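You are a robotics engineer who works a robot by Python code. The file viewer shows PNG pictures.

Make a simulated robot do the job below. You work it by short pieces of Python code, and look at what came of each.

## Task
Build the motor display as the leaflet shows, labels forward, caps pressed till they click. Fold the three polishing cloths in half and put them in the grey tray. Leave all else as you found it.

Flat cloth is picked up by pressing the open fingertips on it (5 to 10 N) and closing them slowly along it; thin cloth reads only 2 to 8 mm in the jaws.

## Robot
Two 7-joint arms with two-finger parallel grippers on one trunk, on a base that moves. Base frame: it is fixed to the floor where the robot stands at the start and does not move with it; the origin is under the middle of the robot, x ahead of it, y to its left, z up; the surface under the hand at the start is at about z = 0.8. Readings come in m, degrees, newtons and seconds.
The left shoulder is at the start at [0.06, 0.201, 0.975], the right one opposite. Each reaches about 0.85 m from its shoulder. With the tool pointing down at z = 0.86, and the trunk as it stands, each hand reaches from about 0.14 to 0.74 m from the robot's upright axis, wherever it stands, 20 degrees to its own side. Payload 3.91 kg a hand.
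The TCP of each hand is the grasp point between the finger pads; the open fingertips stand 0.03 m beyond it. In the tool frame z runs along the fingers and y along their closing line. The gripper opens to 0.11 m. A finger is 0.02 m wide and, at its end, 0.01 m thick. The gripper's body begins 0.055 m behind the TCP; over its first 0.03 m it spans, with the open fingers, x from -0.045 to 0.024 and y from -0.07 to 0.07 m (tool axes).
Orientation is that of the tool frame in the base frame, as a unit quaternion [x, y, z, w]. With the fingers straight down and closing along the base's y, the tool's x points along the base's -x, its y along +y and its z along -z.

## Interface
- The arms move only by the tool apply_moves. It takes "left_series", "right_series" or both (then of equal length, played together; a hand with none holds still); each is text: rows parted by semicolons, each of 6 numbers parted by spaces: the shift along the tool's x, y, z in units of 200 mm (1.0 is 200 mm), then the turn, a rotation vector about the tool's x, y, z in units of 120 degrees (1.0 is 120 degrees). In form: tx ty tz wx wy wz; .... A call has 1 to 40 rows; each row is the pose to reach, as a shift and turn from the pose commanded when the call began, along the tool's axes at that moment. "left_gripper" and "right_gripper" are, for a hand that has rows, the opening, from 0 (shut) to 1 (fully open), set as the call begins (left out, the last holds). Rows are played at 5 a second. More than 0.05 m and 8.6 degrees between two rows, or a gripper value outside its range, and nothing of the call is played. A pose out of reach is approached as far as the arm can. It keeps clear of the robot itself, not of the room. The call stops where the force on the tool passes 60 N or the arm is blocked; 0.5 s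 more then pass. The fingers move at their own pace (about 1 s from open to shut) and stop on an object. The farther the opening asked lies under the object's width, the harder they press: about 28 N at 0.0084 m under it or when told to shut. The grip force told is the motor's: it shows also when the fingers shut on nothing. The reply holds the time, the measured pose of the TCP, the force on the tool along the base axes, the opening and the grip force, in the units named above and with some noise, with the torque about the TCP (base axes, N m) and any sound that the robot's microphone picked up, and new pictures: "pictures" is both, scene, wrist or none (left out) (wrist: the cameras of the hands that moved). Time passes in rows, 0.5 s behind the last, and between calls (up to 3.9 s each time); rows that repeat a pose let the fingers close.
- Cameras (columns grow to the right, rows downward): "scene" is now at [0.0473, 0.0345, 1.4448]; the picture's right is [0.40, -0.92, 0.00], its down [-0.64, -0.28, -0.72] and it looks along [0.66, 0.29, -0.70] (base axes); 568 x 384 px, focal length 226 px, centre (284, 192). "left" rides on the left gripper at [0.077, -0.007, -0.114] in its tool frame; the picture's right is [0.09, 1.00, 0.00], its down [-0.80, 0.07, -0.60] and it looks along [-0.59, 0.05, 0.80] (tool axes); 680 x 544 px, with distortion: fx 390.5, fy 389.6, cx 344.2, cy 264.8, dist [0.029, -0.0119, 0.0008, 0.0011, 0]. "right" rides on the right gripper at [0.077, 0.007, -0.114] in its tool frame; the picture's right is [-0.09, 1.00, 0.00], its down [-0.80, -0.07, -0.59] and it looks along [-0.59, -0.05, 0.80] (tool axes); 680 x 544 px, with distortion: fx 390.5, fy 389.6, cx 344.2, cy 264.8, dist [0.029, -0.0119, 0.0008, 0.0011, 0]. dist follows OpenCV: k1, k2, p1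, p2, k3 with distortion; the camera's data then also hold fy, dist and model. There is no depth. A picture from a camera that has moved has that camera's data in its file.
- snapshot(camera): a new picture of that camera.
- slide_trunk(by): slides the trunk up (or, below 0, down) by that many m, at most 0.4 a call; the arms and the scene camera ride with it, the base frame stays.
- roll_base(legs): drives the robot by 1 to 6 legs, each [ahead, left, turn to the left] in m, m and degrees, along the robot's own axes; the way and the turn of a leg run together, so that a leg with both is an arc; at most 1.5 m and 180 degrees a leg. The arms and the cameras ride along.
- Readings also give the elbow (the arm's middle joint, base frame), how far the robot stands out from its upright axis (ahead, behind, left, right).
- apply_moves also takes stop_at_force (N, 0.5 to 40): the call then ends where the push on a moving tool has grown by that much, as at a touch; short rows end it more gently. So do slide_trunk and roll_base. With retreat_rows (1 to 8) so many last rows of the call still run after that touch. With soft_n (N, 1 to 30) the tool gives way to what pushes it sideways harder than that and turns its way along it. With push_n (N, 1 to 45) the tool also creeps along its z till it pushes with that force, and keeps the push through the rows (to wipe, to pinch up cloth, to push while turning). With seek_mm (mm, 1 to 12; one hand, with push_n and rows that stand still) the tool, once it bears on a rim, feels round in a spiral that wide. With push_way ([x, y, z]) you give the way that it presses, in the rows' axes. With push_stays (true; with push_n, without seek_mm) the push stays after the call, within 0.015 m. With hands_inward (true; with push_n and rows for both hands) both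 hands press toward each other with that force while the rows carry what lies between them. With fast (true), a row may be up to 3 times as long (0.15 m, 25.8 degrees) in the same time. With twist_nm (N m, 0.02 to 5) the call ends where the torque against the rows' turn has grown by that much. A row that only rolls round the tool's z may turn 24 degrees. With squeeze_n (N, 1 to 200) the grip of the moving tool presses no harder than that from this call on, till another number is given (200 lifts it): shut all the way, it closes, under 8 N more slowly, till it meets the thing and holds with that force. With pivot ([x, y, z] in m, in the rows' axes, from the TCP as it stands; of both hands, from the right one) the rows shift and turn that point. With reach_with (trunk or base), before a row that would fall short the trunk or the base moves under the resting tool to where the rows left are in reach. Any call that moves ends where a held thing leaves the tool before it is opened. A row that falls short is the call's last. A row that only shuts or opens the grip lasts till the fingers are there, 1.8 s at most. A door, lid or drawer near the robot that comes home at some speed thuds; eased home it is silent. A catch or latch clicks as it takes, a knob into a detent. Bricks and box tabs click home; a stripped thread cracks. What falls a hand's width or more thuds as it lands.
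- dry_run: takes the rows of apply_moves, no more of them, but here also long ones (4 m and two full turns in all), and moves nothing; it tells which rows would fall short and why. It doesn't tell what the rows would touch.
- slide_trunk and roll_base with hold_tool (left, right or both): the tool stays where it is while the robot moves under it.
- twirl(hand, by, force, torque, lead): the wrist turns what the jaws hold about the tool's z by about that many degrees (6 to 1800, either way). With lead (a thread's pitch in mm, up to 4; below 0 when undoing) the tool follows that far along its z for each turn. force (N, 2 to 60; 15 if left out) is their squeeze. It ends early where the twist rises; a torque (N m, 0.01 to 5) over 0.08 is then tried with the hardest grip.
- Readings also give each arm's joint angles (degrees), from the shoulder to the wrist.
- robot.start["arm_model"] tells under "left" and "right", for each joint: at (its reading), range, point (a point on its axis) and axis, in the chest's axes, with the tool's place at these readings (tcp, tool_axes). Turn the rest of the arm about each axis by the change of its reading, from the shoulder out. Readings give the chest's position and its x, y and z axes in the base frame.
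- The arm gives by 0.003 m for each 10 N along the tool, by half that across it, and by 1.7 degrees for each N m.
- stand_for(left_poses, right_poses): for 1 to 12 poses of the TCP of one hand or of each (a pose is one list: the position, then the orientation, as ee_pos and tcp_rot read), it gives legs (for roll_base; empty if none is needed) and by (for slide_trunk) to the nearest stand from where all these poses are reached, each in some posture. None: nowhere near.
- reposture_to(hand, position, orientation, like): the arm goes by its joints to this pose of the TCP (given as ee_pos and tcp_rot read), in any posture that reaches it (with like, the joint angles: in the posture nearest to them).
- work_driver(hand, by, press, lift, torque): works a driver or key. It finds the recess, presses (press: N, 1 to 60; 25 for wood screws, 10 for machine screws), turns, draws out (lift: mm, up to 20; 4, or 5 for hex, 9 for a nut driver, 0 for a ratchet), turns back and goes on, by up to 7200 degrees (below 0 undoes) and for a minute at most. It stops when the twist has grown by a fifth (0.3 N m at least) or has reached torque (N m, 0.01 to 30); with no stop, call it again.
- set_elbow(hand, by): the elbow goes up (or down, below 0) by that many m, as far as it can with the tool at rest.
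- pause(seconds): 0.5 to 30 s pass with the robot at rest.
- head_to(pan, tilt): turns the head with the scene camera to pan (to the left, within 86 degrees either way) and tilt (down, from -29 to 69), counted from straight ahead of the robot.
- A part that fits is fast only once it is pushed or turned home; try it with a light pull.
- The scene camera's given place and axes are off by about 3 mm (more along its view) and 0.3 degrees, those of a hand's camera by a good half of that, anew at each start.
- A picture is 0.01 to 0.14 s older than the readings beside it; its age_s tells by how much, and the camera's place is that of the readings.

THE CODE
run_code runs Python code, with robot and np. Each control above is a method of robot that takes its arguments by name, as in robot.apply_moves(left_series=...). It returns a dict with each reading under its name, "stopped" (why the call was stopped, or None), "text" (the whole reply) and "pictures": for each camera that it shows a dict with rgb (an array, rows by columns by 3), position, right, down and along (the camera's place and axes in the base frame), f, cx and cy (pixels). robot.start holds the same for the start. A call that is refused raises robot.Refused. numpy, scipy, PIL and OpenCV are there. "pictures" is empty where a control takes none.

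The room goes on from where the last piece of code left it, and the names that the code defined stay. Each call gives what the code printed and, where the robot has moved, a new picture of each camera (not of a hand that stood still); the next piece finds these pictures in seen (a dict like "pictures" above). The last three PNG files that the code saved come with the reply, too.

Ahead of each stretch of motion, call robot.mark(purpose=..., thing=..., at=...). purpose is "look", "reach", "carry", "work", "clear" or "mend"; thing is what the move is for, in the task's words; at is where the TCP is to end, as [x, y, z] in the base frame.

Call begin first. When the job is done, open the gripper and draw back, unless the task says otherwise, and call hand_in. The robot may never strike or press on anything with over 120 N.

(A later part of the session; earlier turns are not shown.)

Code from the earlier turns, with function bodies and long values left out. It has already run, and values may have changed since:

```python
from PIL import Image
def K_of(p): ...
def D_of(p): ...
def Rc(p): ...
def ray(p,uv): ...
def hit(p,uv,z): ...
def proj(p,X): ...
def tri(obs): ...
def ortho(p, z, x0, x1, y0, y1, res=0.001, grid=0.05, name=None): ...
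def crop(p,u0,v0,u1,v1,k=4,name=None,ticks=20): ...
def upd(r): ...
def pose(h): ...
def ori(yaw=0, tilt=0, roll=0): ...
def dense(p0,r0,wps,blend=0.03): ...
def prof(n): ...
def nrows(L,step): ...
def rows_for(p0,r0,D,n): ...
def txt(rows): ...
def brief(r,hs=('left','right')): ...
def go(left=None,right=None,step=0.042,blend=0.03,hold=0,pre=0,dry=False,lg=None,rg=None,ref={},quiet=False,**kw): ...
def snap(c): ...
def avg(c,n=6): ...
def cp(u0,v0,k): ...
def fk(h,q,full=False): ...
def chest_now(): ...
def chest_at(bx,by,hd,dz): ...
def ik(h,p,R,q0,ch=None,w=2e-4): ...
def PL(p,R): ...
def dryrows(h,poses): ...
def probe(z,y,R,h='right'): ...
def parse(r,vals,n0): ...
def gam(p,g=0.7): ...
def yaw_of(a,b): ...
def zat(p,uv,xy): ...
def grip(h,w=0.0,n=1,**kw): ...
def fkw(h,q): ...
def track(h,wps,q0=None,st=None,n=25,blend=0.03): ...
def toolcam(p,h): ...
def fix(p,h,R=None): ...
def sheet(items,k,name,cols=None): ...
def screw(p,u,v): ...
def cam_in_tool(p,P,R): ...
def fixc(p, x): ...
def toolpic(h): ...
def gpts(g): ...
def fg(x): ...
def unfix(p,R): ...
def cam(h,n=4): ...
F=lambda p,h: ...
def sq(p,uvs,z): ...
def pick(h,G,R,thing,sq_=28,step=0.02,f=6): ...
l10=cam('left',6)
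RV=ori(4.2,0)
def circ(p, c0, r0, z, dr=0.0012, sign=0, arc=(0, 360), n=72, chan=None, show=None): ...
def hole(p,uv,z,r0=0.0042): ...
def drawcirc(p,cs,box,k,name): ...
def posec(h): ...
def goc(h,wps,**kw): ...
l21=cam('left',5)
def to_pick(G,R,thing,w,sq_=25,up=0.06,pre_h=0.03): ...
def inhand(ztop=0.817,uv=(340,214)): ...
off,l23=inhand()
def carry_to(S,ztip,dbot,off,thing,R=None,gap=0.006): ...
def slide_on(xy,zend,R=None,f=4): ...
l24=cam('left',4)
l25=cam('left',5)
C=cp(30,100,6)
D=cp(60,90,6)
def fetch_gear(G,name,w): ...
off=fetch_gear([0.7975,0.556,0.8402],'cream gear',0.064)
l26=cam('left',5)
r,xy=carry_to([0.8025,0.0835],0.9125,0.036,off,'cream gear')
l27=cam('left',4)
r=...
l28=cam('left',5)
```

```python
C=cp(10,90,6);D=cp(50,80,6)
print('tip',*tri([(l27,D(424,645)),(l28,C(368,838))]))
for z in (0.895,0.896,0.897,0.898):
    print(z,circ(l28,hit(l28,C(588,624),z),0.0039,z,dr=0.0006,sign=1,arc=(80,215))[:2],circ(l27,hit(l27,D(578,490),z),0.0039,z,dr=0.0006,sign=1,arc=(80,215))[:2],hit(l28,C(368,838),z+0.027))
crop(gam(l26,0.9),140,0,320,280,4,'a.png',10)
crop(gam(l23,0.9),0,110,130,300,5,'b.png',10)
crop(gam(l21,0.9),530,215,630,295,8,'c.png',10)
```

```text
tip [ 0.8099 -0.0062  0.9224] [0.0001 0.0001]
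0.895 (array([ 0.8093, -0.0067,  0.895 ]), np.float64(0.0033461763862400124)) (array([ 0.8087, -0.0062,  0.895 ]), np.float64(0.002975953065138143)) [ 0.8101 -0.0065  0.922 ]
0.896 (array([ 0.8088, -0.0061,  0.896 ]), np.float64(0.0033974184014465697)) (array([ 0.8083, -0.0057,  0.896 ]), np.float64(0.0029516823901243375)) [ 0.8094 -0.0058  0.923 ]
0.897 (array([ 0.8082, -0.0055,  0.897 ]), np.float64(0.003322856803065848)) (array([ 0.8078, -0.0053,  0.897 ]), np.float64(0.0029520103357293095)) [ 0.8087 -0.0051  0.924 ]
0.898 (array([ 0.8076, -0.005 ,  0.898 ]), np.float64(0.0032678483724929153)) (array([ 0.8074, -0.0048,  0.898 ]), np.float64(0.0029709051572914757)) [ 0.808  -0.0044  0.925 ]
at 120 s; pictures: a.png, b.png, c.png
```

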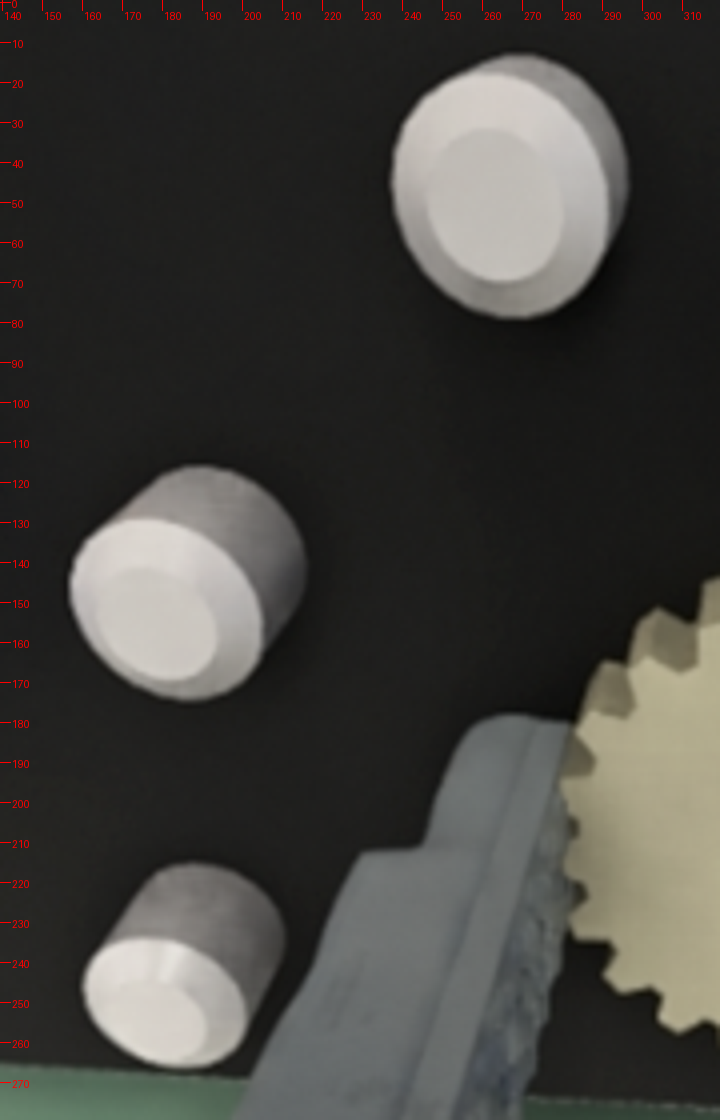

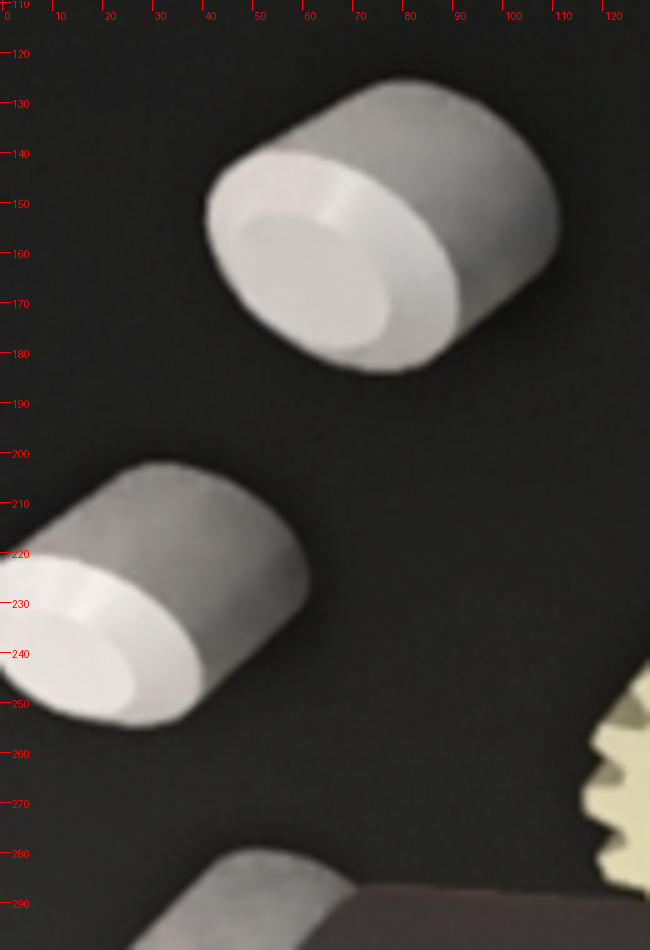

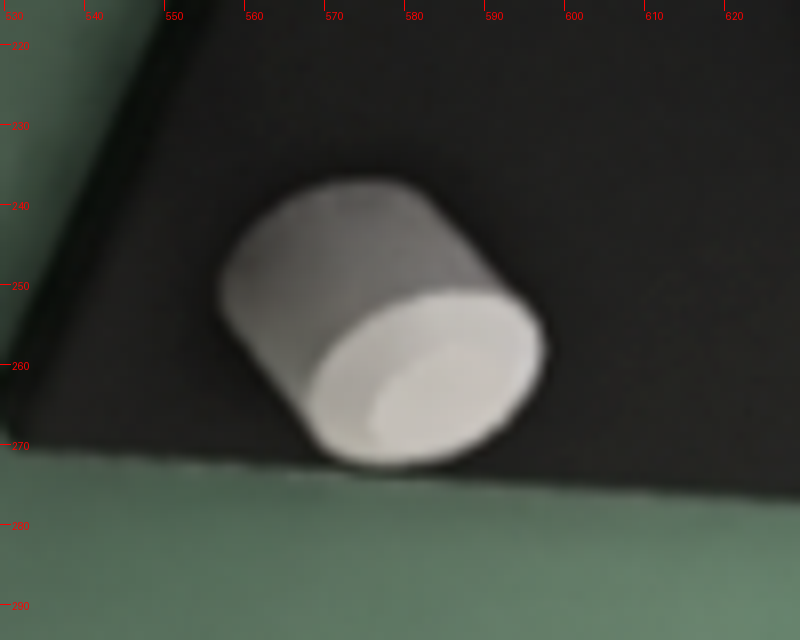

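```python
E=cp(140,0,4);G_=cp(0,110,5);Hh=cp(530,215,8);B10=cp(60,30,5)
print('a top',*tri([(l26,E(495,205)),(l23,G_(312,280))]))
print('b top',*tri([(l26,E(156,623)),(l23,G_(58,664))]))
print('c top',hit(l26,E(152,1022),0.823))
print('d top',*tri([(l21,Hh(444,404)),(l10,B10(136,724))]))
for z in (0.819,0.820,0.821): print('a shoulder',circ(l26,hit(l26,E(500,195),z),0.0088,z,dr=0.0008,sign=-1),circ(l23,hit(l23,G_(333,260),z),0.0088,z,dr=0.0008,sign=-1))
print('a foot',circ(l23,[0.7445,0.524],0.0088,0.805,dr=0.001,sign=-1,arc=(50,170)))
for z in (0.895,0.896,0.897):
    print(z,circ(l28,hit(l28,C(600,615),z),0.0108,z,dr=0.0005,sign=-1,arc=(60,215))[:2],circ(l27,hit(l27,D(586,485),z),0.0108,z,dr=0.0005,sign=-1,arc=(60,215))[:2])
RB=ori(-20,0); Gb=np.array([0.7857,0.4412,0.8402])
r,p=to_pick(Gb,RB,'blue gear',0.068)
l29=p
h=hole(p,proj(p,[Gb[0],Gb[1],0.817])[0],0.817); print(h[:3])
```

```text
a top [0.744  0.5246 0.8239] [0.0001 0.0001]
b top [0.7802 0.4975 0.825 ] [0.0001 0.0001]
c top [0.8245 0.4926 0.823 ]
d top [0.8328 0.3956 0.8238] [0.0003 0.0003]
a shoulder (array([0.7444, 0.5242, 0.819 ]), np.float64(0.008178990552143175), np.float64(3.983431589042914e-05)) (array([0.7453, 0.5233, 0.819 ]), np.float64(0.008218322658258642), np.float64(7.194208203074957e-05))
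a shoulder (array([0.7442, 0.5244, 0.82  ]), np.float64(0.008114285422173156), np.float64(4.3640971670182854e-05)) (array([0.7448, 0.524 , 0.82  ]), np.float64(0.008175567055880763), np.float64(7.950090988534993e-05))
a shoulder (array([0.744 , 0.5245, 0.821 ]), np.float64(0.008051796014661486), np.float64(4.231251016737544e-05)) (array([0.7442, 0.5246, 0.821 ]), np.float64(0.008119606766264817), np.float64(6.906002197143522e-05))
a foot (array([0.7446, 0.5239, 0.805 ]), np.float64(0.008226318925276482), np.float64(5.4203887263397366e-05))
0.895 (array([ 0.81  , -0.0066,  0.895 ]), np.float64(0.010806025217365189)) (array([ 0.8099, -0.0065,  0.895 ]), np.float64(0.010856430195961343))
0.896 (array([ 0.8094, -0.0061,  0.896 ]), np.float64(0.01075275018207749)) (array([ 0.8094, -0.0061,  0.896 ]), np.float64(0.010763154697584626))
0.897 (array([ 0.8088, -0.0056,  0.897 ]), np.float64(0.010715898872138419)) (array([ 0.809 , -0.0057,  0.897 ]), np.float64(0.0107394415679382))
t 123.7 stopped: None
  left [0.785, 0.443, 0.8707] z [-0.    -0.002 -1.   ] y [ 0.337  0.941 -0.002] F [0.5, 0.1, 0.1] T [-0.03, 0.05, 0.0] w 0.0684 gf 0.0 q [15.6, 51.5, 9.5, 96.3, -46.7, 38.7, 5.5]
  # left joints allow a turn about the tool's z of: [190.0, -250.0]
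  # stops so far: 1, the hardest at 81 N
(array([0.786 , 0.4412, 0.817 ]), np.float64(0.004222743256106907), np.float64(6.0482455336769315e-05))
at 124 s; pictures: scene, left
```

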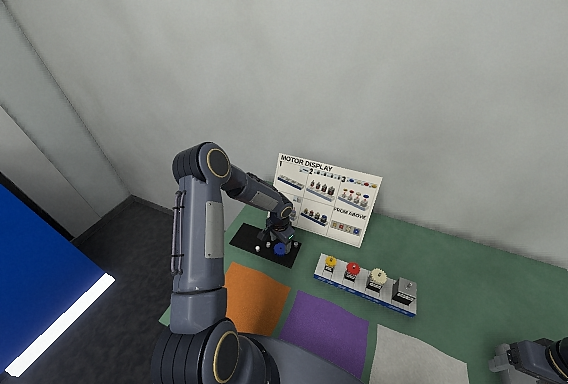

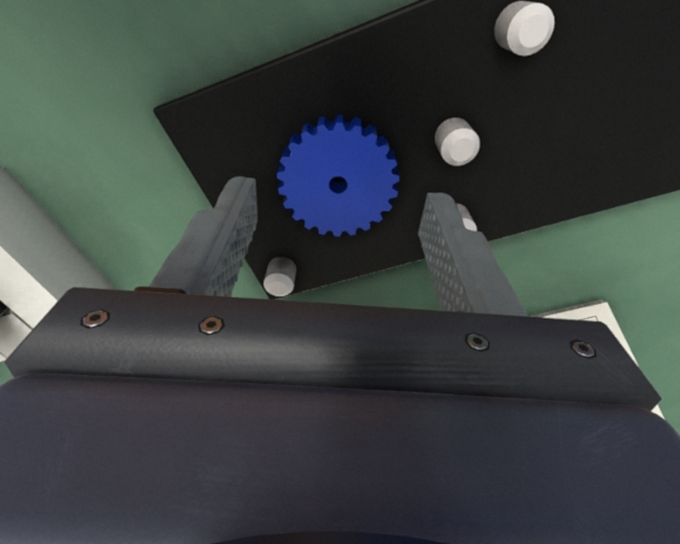

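```python
r=pick('left',[h[0][0],h[0][1],Gb[2]],RB,'blue gear',sq_=25)
assert not r['stopped'] and r['left_grip_width']>0.048
off,l30=inhand()
dbot=off[2]+0.012
r,xy=carry_to([0.8094,-0.006],0.923,dbot,off,'blue gear')
if not r['stopped']: r=slide_on(xy,0.896+dbot-0.003)
l31=cam('left',5)
```

```text
t 125.3 stopped: None
  left [0.7862, 0.4409, 0.8397] z [-0.    -0.002 -1.   ] y [ 0.345  0.939 -0.002] F [0.7, 0.5, 0.0] T [-0.07, 0.1, 0.0] w 0.0684 gf 0.0 q [15.3, 55.9, 7.5, 94.6, -48.3, 35.6, 6.4]
  # left joints allow a turn about the tool's z of: [190.0, -250.0]
  # stops so far: 1, the hardest at 81 N
t 126.5 stopped: None
  left [0.7858, 0.4404, 0.8399] z [-0.002 -0.002 -1.   ] y [ 0.345  0.939 -0.002] F [0.6, 0.8, 1.0] T [-0.07, 0.06, 0.01] w 0.0513 gf 25.1 q [15.2, 55.9, 7.5, 94.6, -48.3, 35.7, 6.4]
  # left joints allow a turn about the tool's z of: [190.0, -250.0]
  # stops so far: 1, the hardest at 81 N
bore (array([0.7858, 0.4404, 0.817 ]), np.float64(0.004222963020857039), np.float64(6.205245902543089e-05)) in tool [0.0001 0.0001 0.0231]
t 130.3 stopped: None
  left [0.8104, -0.0072, 0.9618] z [-0.004  0.006 -1.   ] y [-0.074  0.997  0.006] F [0.6, 0.4, -0.2] T [-0.06, 0.08, 0.0] w 0.0513 gf 25.1 q [-37.1, 78.0, 13.1, 50.8, -30.0, 69.1, 57.3]
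  # left joints allow a turn about the tool's z of: [240.0, -130.0]
  # stops so far: 1, the hardest at 81 N
hover error [ 0.0008 -0.0011  0.9387]
t 132.5 stopped: stopped in row 5 (left hand): the force on the tool changed by as much as was asked; the commanded pose now lies on the row's line, as far along as the tool got
  left [0.8095, -0.0058, 0.9309] z [ 0.  0. -1.] y [-0.074  0.997  0.   ] F [2.0, 0.9, -0.5] T [-0.05, 0.05, 0.01] w 0.0513 gf 24.8 q [-36.4, 80.2, 12.2, 52.1, -30.4, 65.1, 57.7]
  # left joints allow a turn about the tool's z of: [240.0, -140.0]
  # stops so far: 1, the hardest at 81 N
  # stopped in row 5 (left hand): the force on the tool changed by as much as was asked; the commanded pose now lies on the row's line, as far along as the tool got
[ 0.8092 -0.0059  0.9309]
at 132 s; pictures: scene, left
```

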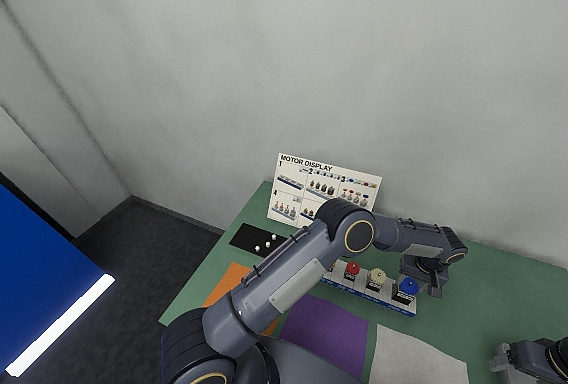

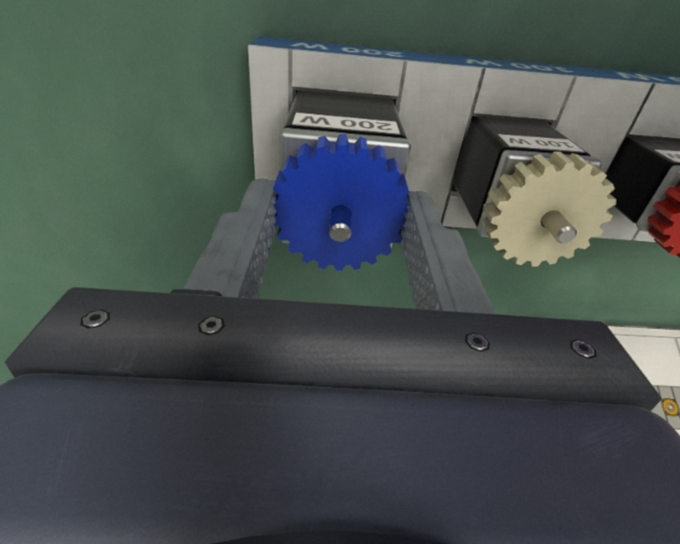

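```python
def capfit(p,xy,zs=0.821):
    return circ(p,xy,0.0081,zs,dr=0.0008,sign=-1,arc=(-110,110))
def capfit2(p,xy,zs=0.821):
    return circ(p,xy,0.0081,zs,dr=0.0008,sign=-1)
Gc=np.array([0.8328,0.3956,0.8425])
r,l32=to_pick(Gc,RV,'cap',0.066,pre_h=0.028)
c1=capfit(l32,Gc);c2=capfit2(l32,Gc);print(c1,c2)
drawcirc(l32,[(c2[0],c2[1],'red'),(c2[0]-[0,0,0.016],c2[1],'cyan')],(300,140,390,230),9,'a.png')
```

```text
t 137.2 stopped: None
  left [0.8316, 0.3965, 0.8712] z [-0.     0.002 -1.   ] y [-0.074  0.997  0.002] F [0.9, 0.0, 0.2] T [-0.01, 0.11, 0.0] w 0.0661 gf 0.1 q [5.5, 57.2, 4.8, 86.3, -37.7, 41.9, 27.3]
  # left joints allow a turn about the tool's z of: [210.0, -210.0]
  # stops so far: 1, the hardest at 81 N
(array([0.8325, 0.3956, 0.821 ]), np.float64(0.008123523275979096), np.float64(8.562105185598579e-05)) (array([0.8325, 0.3956, 0.821 ]), np.float64(0.008105873232182686), np.float64(9.327319542446963e-05))
at 137 s; pictures: scene, left, a.png
```

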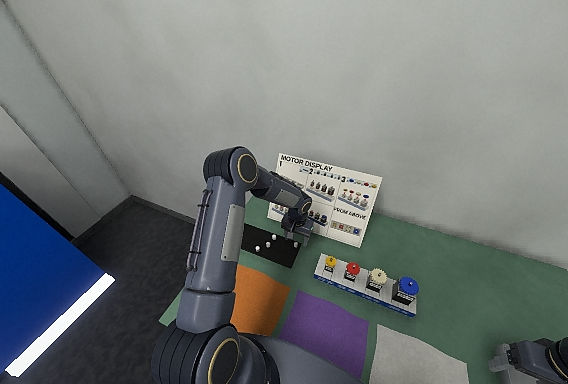

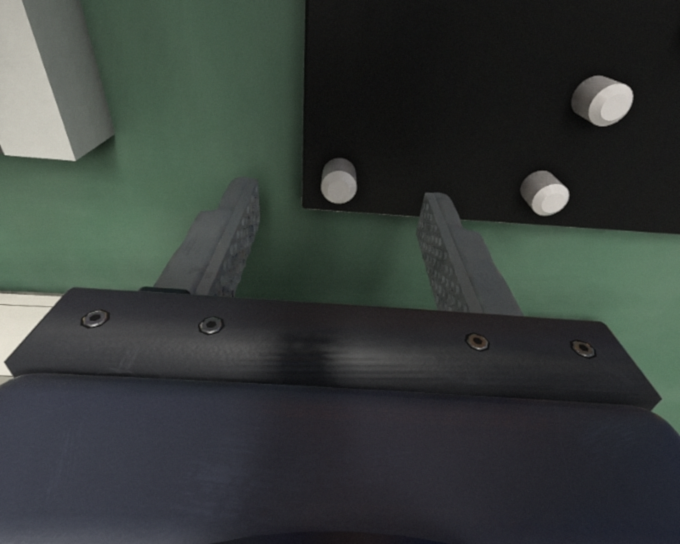

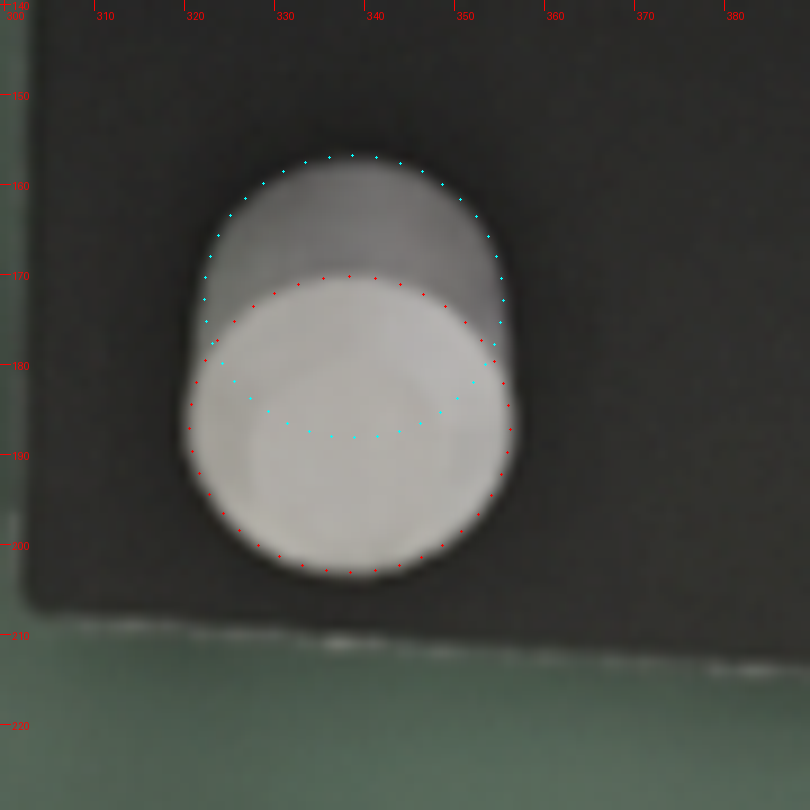

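```python
def pick_cap(xy):
    G=np.array([xy[0],xy[1],0.842])
    robot.mark(purpose='reach',thing='cap',at=G.tolist())
    r=goc('left',[(G,RV)],step=0.02,stop_at_force=6,lg=0.04)
    assert not r['stopped']
    r=grip('left',0.0,squeeze_n=40)
    p=cam('left',4); P,R=posec('left')
    c=circ(p,xy,0.0081,0.821,dr=0.0008,sign=-1,arc=(120,240),n=30); c0=circ(p,xy,0.0081,0.821,dr=0.0008,sign=-1)
    o=R.inv().apply(c0[0]-P); print('cap',c0,c,'in tool',o)
    return o,p,c0
off,l33,c0=pick_cap(c2[0])
drawcirc(l33,[(c0[0],c0[1],'red'),(c0[0]-[0,0,0.016],c0[1],'cyan')],(295,160,385,250),9,'a.png')
sheet([(l21,320,212,360,252),(l25,514,216,554,256),(l25,321,212,361,252),(l28,524,213,564,253),(l28,321,212,361,252),(l31,547,215,587,255),(l31,320,213,360,253)],8,'b.png',4)
```

```text
t 139.0 stopped: None
  left [0.8327, 0.3952, 0.8414] z [-0.004  0.002 -1.   ] y [-0.076  0.997  0.002] F [0.2, 0.0, 0.6] T [0.0, 0.01, 0.0] w 0.0403 gf 0.1 q [5.7, 61.4, 3.5, 84.4, -38.3, 39.5, 27.9]
  # left joints allow a turn about the tool's z of: [210.0, -210.0]
  # stops so far: 1, the hardest at 81 N
t 140.0 stopped: None
  left [0.8324, 0.3955, 0.8421] z [-0.006  0.002 -1.   ] y [-0.078  0.997  0.002] F [0.6, 0.3, 0.1] T [-0.04, 0.08, 0.0] w 0.0148 gf 27.8 q [5.7, 61.2, 3.6, 84.5, -38.3, 39.6, 27.9]
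  # left joints allow a turn about the tool's z of: [210.0, -210.0]
  # stops so far: 1, the hardest at 81 N
cap (array([0.8325, 0.3955, 0.821 ]), np.float64(0.00805555085980069), np.float64(0.00010749574921996036)) (array([0.8319, 0.3955, 0.821 ]), np.float64(0.007601539864680542), np.float64(4.28514797706607e-05)) in tool [-0.0004  0.0001  0.0212]
at 140 s; pictures: scene, left, a.png, b.png
```

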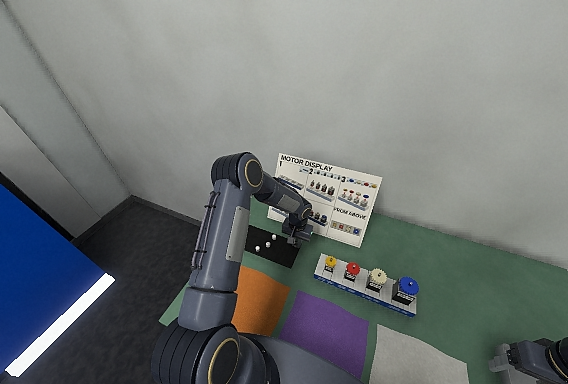

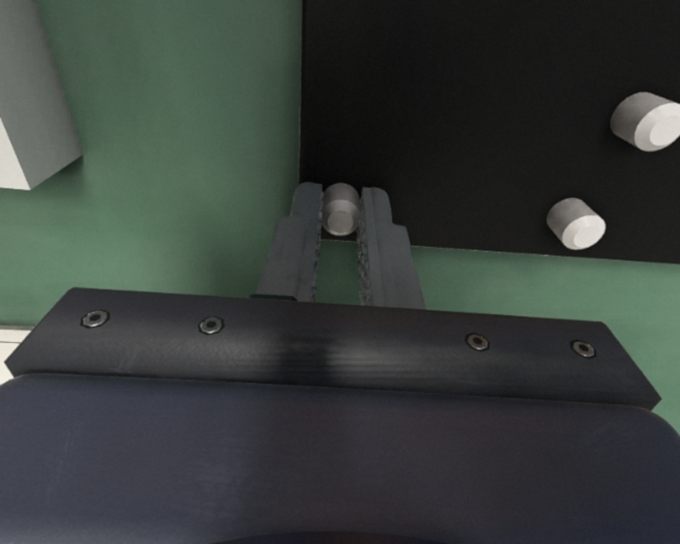

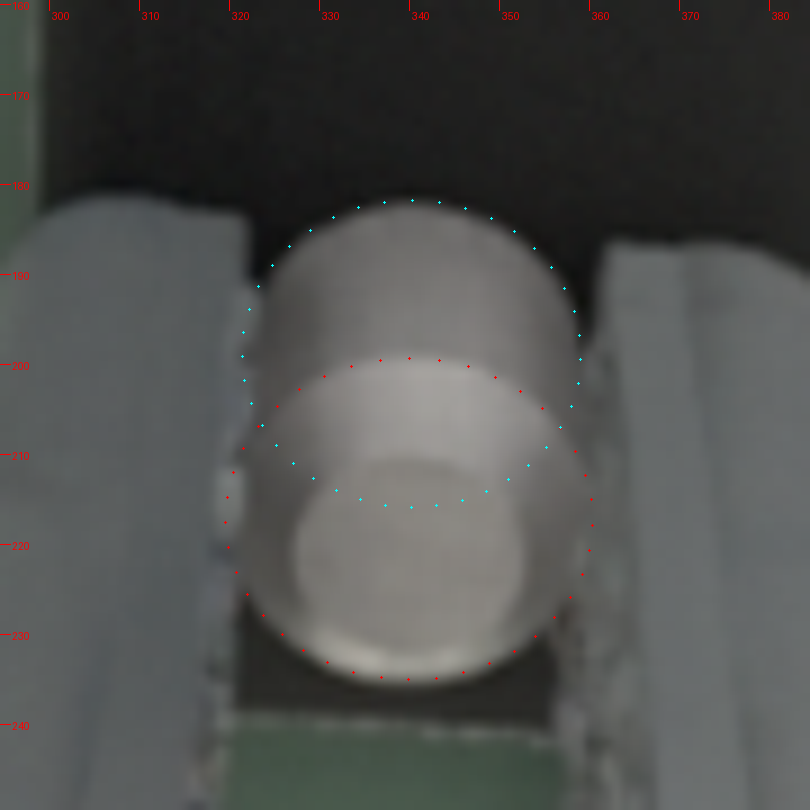

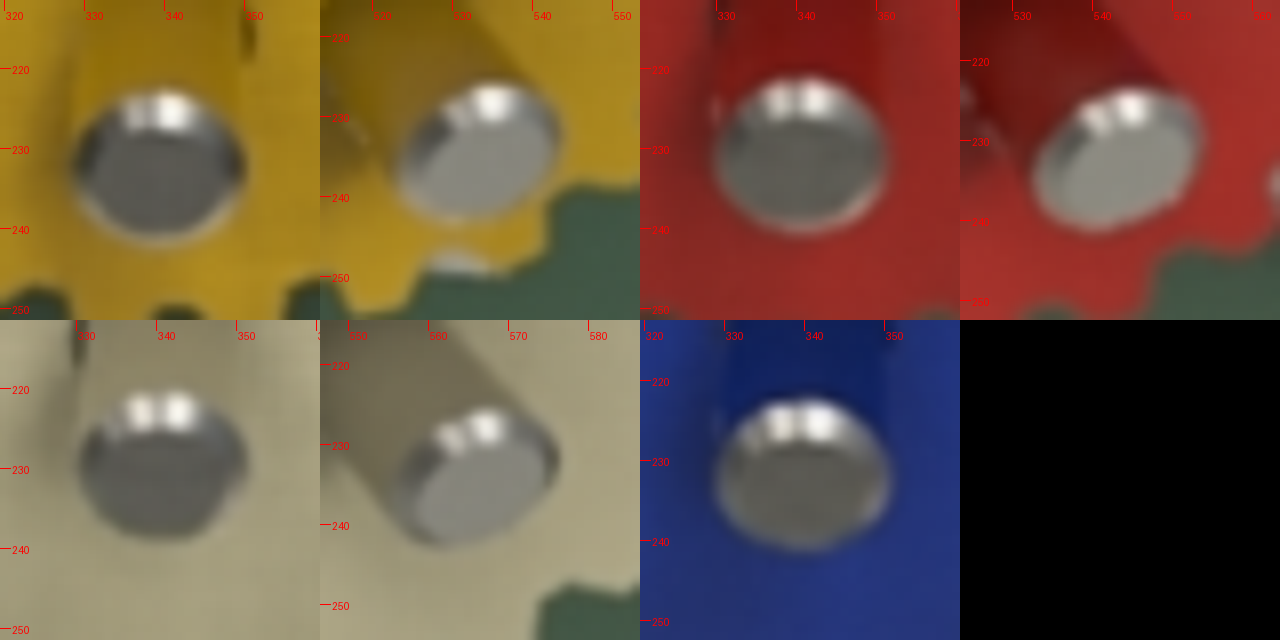

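```python
SH=[tri([(l21,(339.5,232.5)),(l25,(533.75,234.6))]),tri([(l25,(340.75,231)),(l28,(543.25,232.6))]),tri([(l28,(340.9,230)),(l31,(566.5,234.25))])]
print(SH,hit(l31,(339.9,231.9),0.922))
print(hit(l25,(533.75,234.6),0.893),hit(l28,(543.25,232.6),0.9025),hit(l31,(566.5,234.25),0.912))
offb=off*np.array([1,1,1]); dbot=off[2]+0.016
S=SH[0][0]
assert abs(S[0]-0.7923)<0.001 and abs(S[1]-0.2424)<0.001
r,xy=carry_to(S,0.894,dbot,off,'cap')
l34=cam('left',4)
robot.mark(purpose='work',thing='cap',at=[xy[0],xy[1],0.878+dbot])
if not r['stopped']: r=slide_on(xy,0.878+dbot-0.002,f=4)
print(dbot)
l35=cam('left',4)
Image.fromarray(np.hstack([np.array(crop(gam(p),280,130,400,270,5,ticks=10)) for p in (l34,l35)])).save('a.png')
```

```text
[(array([0.7917, 0.2421, 0.8913]), array([0.0001, 0.0001])), (array([0.7963, 0.1645, 0.9014]), array([0.0001, 0.0001])), (array([0.8015, 0.0837, 0.9122]), array([0.0001, 0.0001]))] [ 0.8086 -0.0059  0.922 ]
[0.7907 0.2409 0.893 ] [0.7959 0.1638 0.9025] [0.8015 0.0838 0.912 ]
t 142.0 stopped: None
  left [0.7912, 0.2415, 0.9364] z [ 0.    -0.002 -1.   ] y [-0.078  0.997 -0.002] F [0.4, 0.4, 0.1] T [-0.06, 0.05, 0.0] w 0.0148 gf 28.2 q [-14.3, 53.5, 6.9, 93.0, -35.0, 46.1, 46.9]
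  # left joints allow a turn about the tool's z of: [240.0, -190.0]
  # stops so far: 1, the hardest at 81 N
hover error [-0.0003 -0.0006  0.9152]
t 143.3 stopped: stopped in row 3 (left hand): the force on the tool changed by as much as was asked; the commanded pose now lies on the row's line, as far along as the tool got
  left [0.7922, 0.2421, 0.9285] z [-0.002 -0.    -1.   ] y [-0.068  0.998  0.   ] F [0.5, 0.0, 0.1] T [-0.01, 0.06, 0.0] w 0.0148 gf 28.1 q [-14.1, 54.5, 6.5, 92.8, -35.4, 45.3, 46.5]
  # left joints allow a turn about the tool's z of: [240.0, -190.0]
  # stops so far: 1, the hardest at 81 N
  # stopped in row 3 (left hand): the force on the tool changed by as much as was asked; the commanded pose now lies on the row's line, as far along as the tool got
[0.792  0.242  0.9285]
0.03716749991047391
at 143 s; pictures: scene, left, a.png
```

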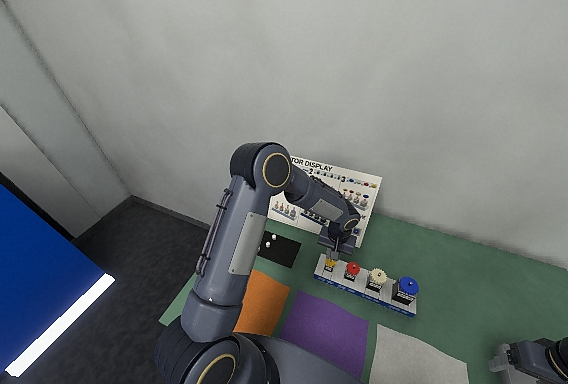

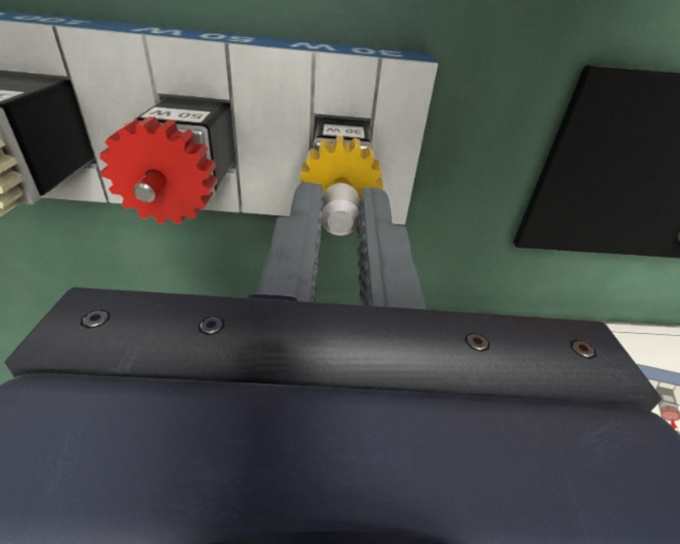

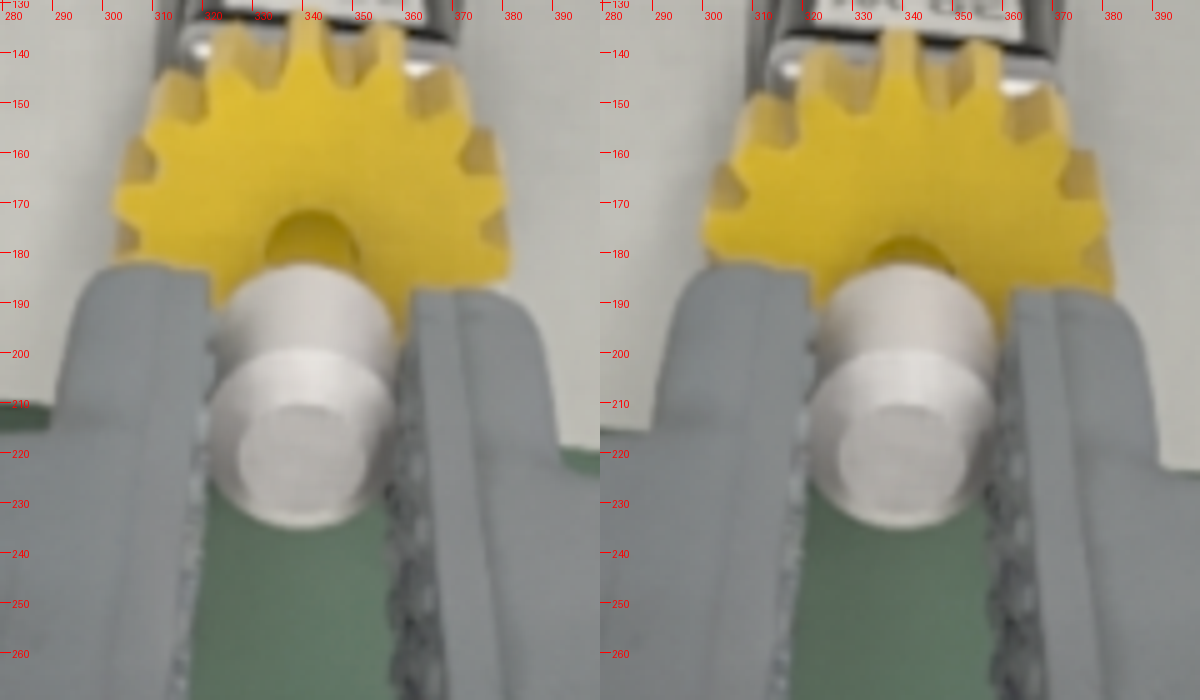

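```python
for p in (l34,l35):
    print(circ(p,[0.792,0.242],0.0041,0.878,dr=0.0006,sign=1,arc=(125,235) if p is l35 else (100,260),n=30))
P,R=posec('left'); print(P+R.apply([off[0],off[1],dbot]))
print(circ(l34,[0.792,0.242],0.019,0.878,dr=0.0006,arc=(100,260),n=90))
drawcirc(l35,[([0.792,0.2421,0.878],0.0041,'red'),([0.792,0.2421,0.878],0.019,'red'),(P+R.apply([off[0],off[1],dbot]),0.008,'cyan')],(290,125,390,245),8,'a.png')
```

```text
(array([0.7923, 0.2421, 0.878 ]), np.float64(0.0044755168806374914), np.float64(9.29540912899267e-05))
(array([0.7924, 0.2421, 0.878 ]), np.float64(0.00431068289797885), np.float64(5.4916827602342465e-05))
[0.7924 0.242  0.8914]
(array([0.7906, 0.2417, 0.878 ]), np.float64(0.018584393071929918), np.float64(0.00027187734256321587))
at 143 s; pictures: a.png
```

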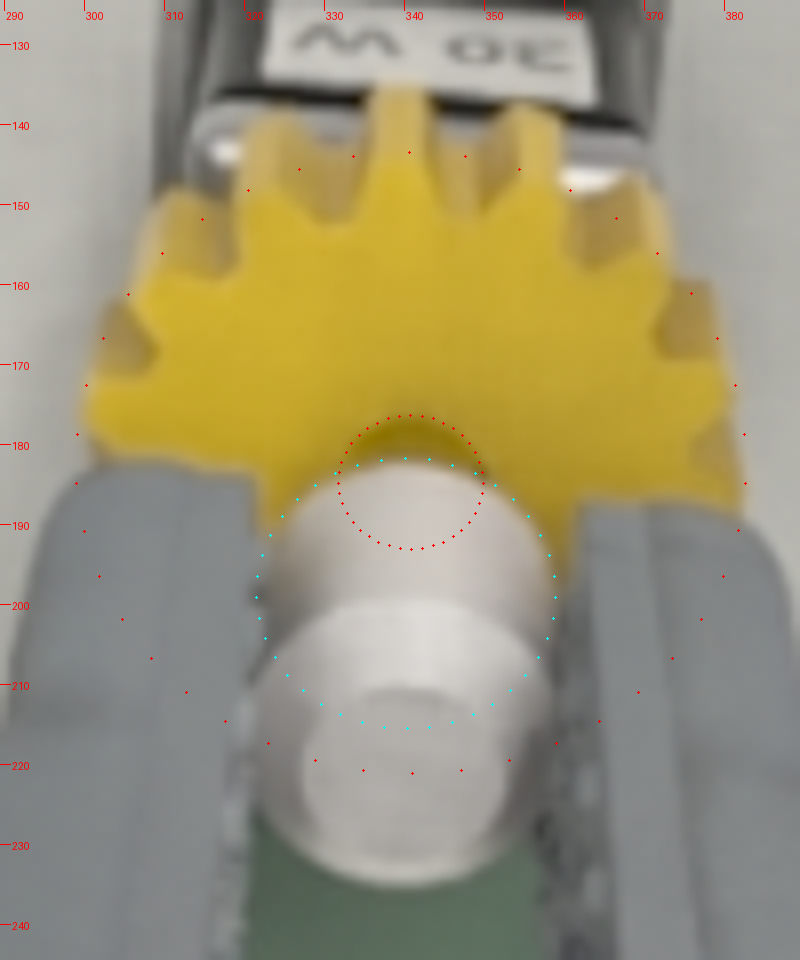

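```python
def press(n=22,rows=6,**kw):
    r=upd(robot.apply_moves(left_series=txt(np.zeros((rows,6))),push_n=n,**kw)); brief(r,('left',)); print(posec('left')[0]); return r
robot.mark(purpose='work',thing='cap',at=[0.792,0.242,0.916])
r=press(22)
l36=cam('left',4)
crop(gam(l36),280,130,400,270,6,'a.png',10)
```

```text
t 144.6 stopped: None
  left [0.7922, 0.2419, 0.9161] z [ 0.002 -0.002 -1.   ] y [-0.07   0.998 -0.002] F [-1.7, 1.4, 17.4] T [-0.05, 0.17, 0.03] w 0.0148 gf 28.3 q [-14.0, 56.2, 5.8, 92.4, -35.9, 43.7, 46.8]
  # left joints allow a turn about the tool's z of: [240.0, -190.0]
  # heard: snap
  # stops so far: 1, the hardest at 81 N
[0.792  0.2418 0.9161]
at 145 s; pictures: scene, left, a.png
```

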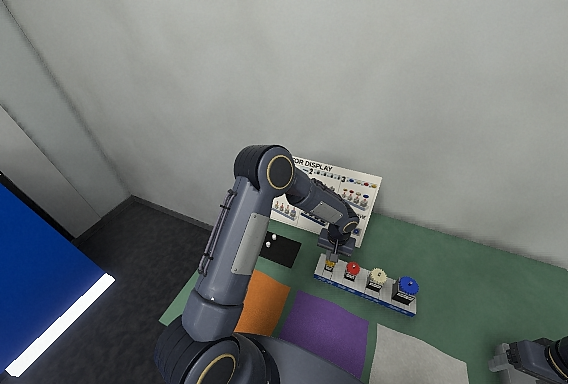

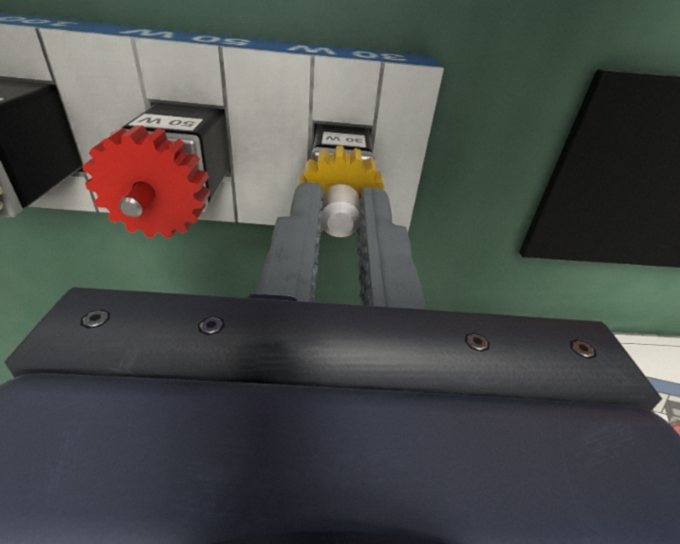

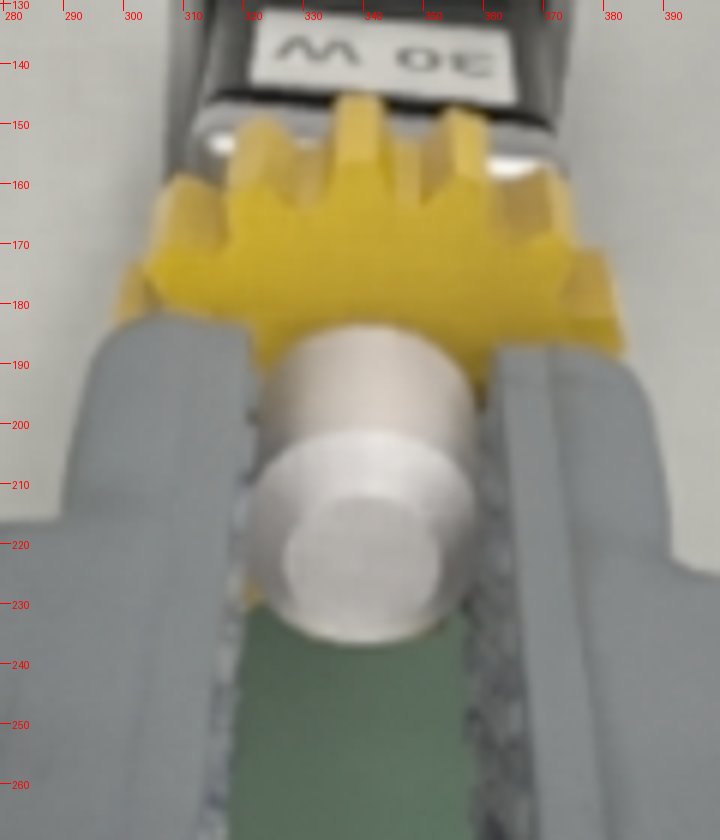

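```python
def pull(d=0.003):
    rows=np.zeros((3,6)); rows[:,2]=-d/0.2
    r=upd(robot.apply_moves(left_series=txt(rows))); brief(r,('left',)); print(posec('left')[0]); return r
robot.mark(purpose='work',thing='cap',at=[0.792,0.242,0.919])
r=pull()
l37=cam('left',4)
Image.fromarray(np.hstack([np.array(crop(gam(p),280,110,400,270,5,ticks=10)) for p in (l36,l37)])).save('a.png')
```

```text
t 145.3 stopped: None
  left [0.7925, 0.2421, 0.9161] z [-0.002 -0.002 -1.   ] y [-0.068  0.998 -0.002] F [-1.5, 0.3, 11.5] T [-0.12, 0.16, 0.01] w 0.0144 gf 28.1 q [-13.9, 56.2, 5.9, 92.4, -35.8, 43.8, 46.6]
  # left joints allow a turn about the tool's z of: [240.0, -190.0]
  # stops so far: 1, the hardest at 81 N
[0.7924 0.2419 0.9161]
at 145 s; pictures: scene, a.png
```

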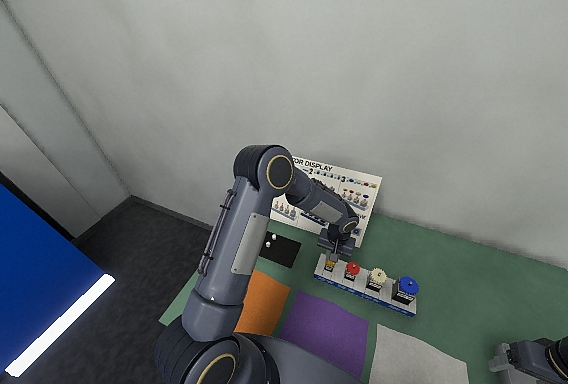

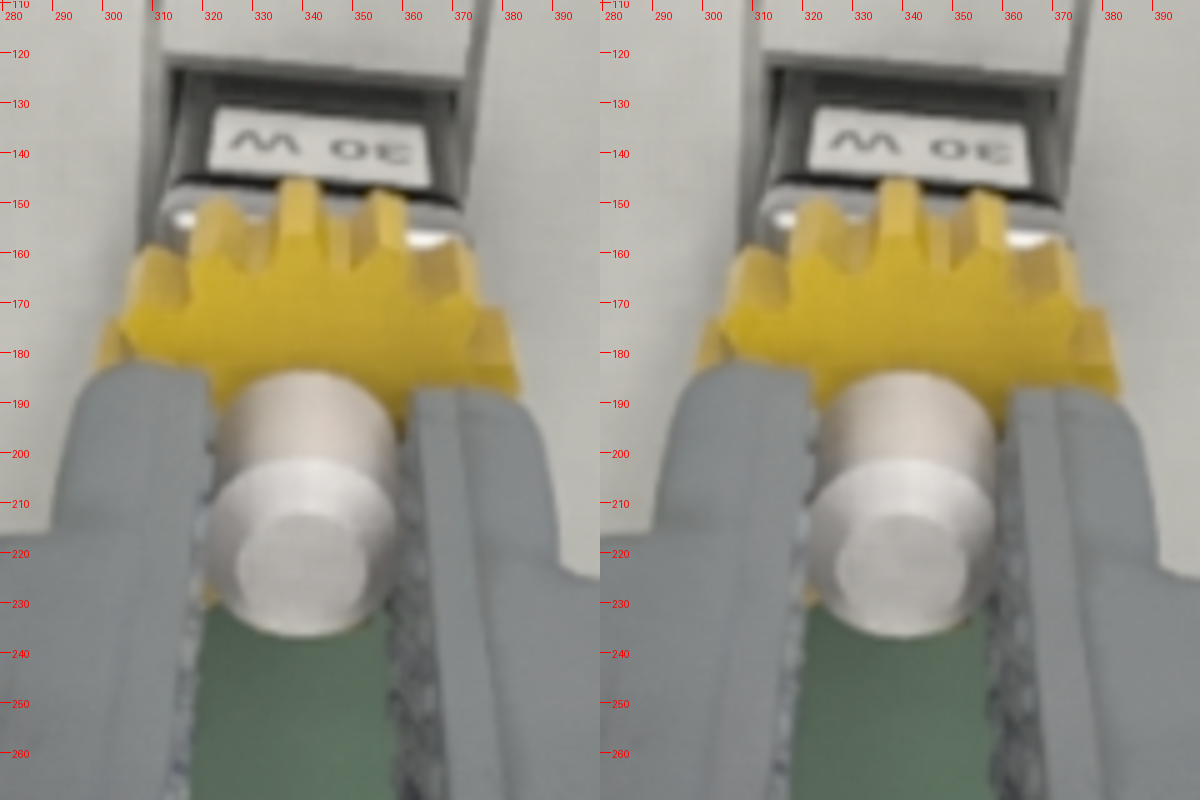

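```python
r=pull(0.006)
l37=cam('left',4)
Image.fromarray(np.hstack([np.array(crop(gam(p),280,110,400,270,5,ticks=10)) for p in (l36,l37)])).save('a.png')
```

```text
t 146.0 stopped: None
  left [0.792, 0.242, 0.917] z [-0.002 -0.    -1.   ] y [-0.068  0.998  0.   ] F [0.7, 0.3, -1.7] T [-0.06, 0.08, 0.0] w 0.0144 gf 28.4 q [-14.1, 55.9, 5.8, 92.7, -35.7, 43.8, 46.7]
  # left joints allow a turn about the tool's z of: [240.0, -190.0]
  # stops so far: 1, the hardest at 81 N
[0.7917 0.2419 0.917 ]
at 146 s; pictures: scene, a.png
```

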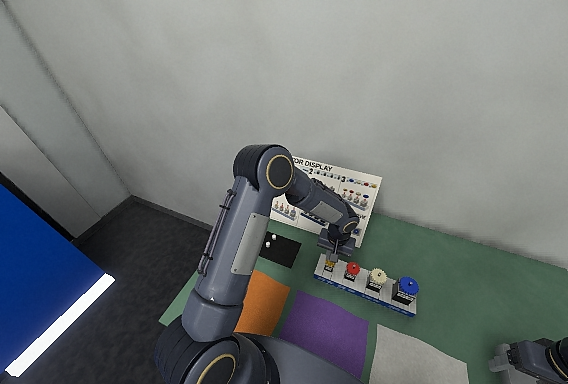

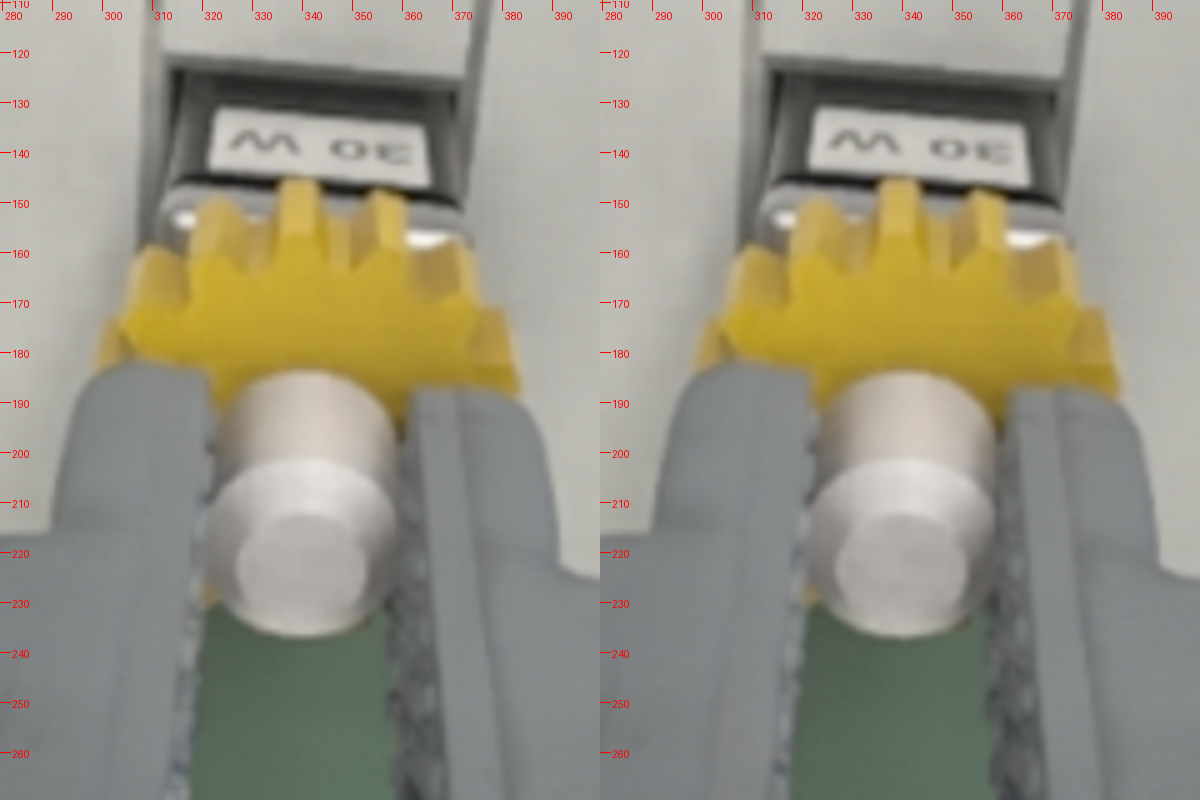

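```python
def fetch_cap(xy):
    G=np.array([xy[0],xy[1],0.842])
    r,p=to_pick(G,RV,'cap',0.04,pre_h=0.028)
    c=capfit2(p,G); print('cap fit',c)
    assert np.linalg.norm(c[0][:2]-G[:2])<0.002 and abs(c[1]-0.0081)<0.0004
    o,p2,c0=pick_cap(c[0])
    assert abs(c0[1]-0.0081)<0.0004
    drawcirc(p2,[(c0[0],c0[1],'red'),(c0[0]-[0,0,0.016],c0[1],'cyan')],(295,160,385,250),6,'a.png')
    return o
off=fetch_cap([0.8238,0.4932])
print(circ(l37,[0.7963,0.1645],0.0038,0.9016,dr=0.0006))
drawcirc(l37,[([0.7965,0.1645,0.9018],0.0039,'red'),([0.7965,0.1645,0.8875],0.0042,'cyan')],(110,170,170,230),10,'b.png')
```

```text
t 149.3 stopped: None
  left [0.8228, 0.4949, 0.8721] z [ 0.004  0.002 -1.   ] y [-0.076  0.997  0.002] F [0.8, 0.2, 0.0] T [-0.03, 0.1, 0.01] w 0.0395 gf 0.1 q [16.2, 53.7, 4.3, 84.7, -35.5, 42.1, 13.7]
  # left joints allow a turn about the tool's z of: [200.0, -220.0]
  # stops so far: 1, the hardest at 81 N
cap fit (array([0.8236, 0.4932, 0.821 ]), np.float64(0.008080696538540147), np.float64(7.474233234736494e-05))
t 150.9 stopped: None
  left [0.8244, 0.4928, 0.8412] z [ 0.002  0.002 -1.   ] y [-0.076  0.997  0.002] F [0.8, 0.6, -0.2] T [-0.09, 0.11, 0.01] w 0.0395 gf 0.2 q [16.3, 57.9, 3.1, 83.1, -36.2, 39.3, 14.4]
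  # left joints allow a turn about the tool's z of: [200.0, -220.0]
  # stops so far: 1, the hardest at 81 N
t 151.7 stopped: None
  left [0.8241, 0.4932, 0.8419] z [ 0.002  0.002 -1.   ] y [-0.068  0.998  0.002] F [1.0, 0.5, 0.0] T [-0.07, 0.14, 0.0] w 0.0148 gf 28.1 q [16.4, 57.8, 3.2, 83.1, -36.3, 39.4, 13.9]
  # left joints allow a turn about the tool's z of: [200.0, -220.0]
  # stops so far: 1, the hardest at 81 N
cap (array([0.8237, 0.4932, 0.821 ]), np.float64(0.008069205377410052), np.float64(0.00012157384958514945)) (array([0.8235, 0.4932, 0.821 ]), np.float64(0.0079433983857816), np.float64(7.454927915013024e-05)) in tool [0.0003 0.     0.0209]
(array([0.7965, 0.1647, 0.9016]), np.float64(0.003978018649965517), np.float64(9.176384252111746e-05))
at 152 s; pictures: scene, left, a.png, b.png
```

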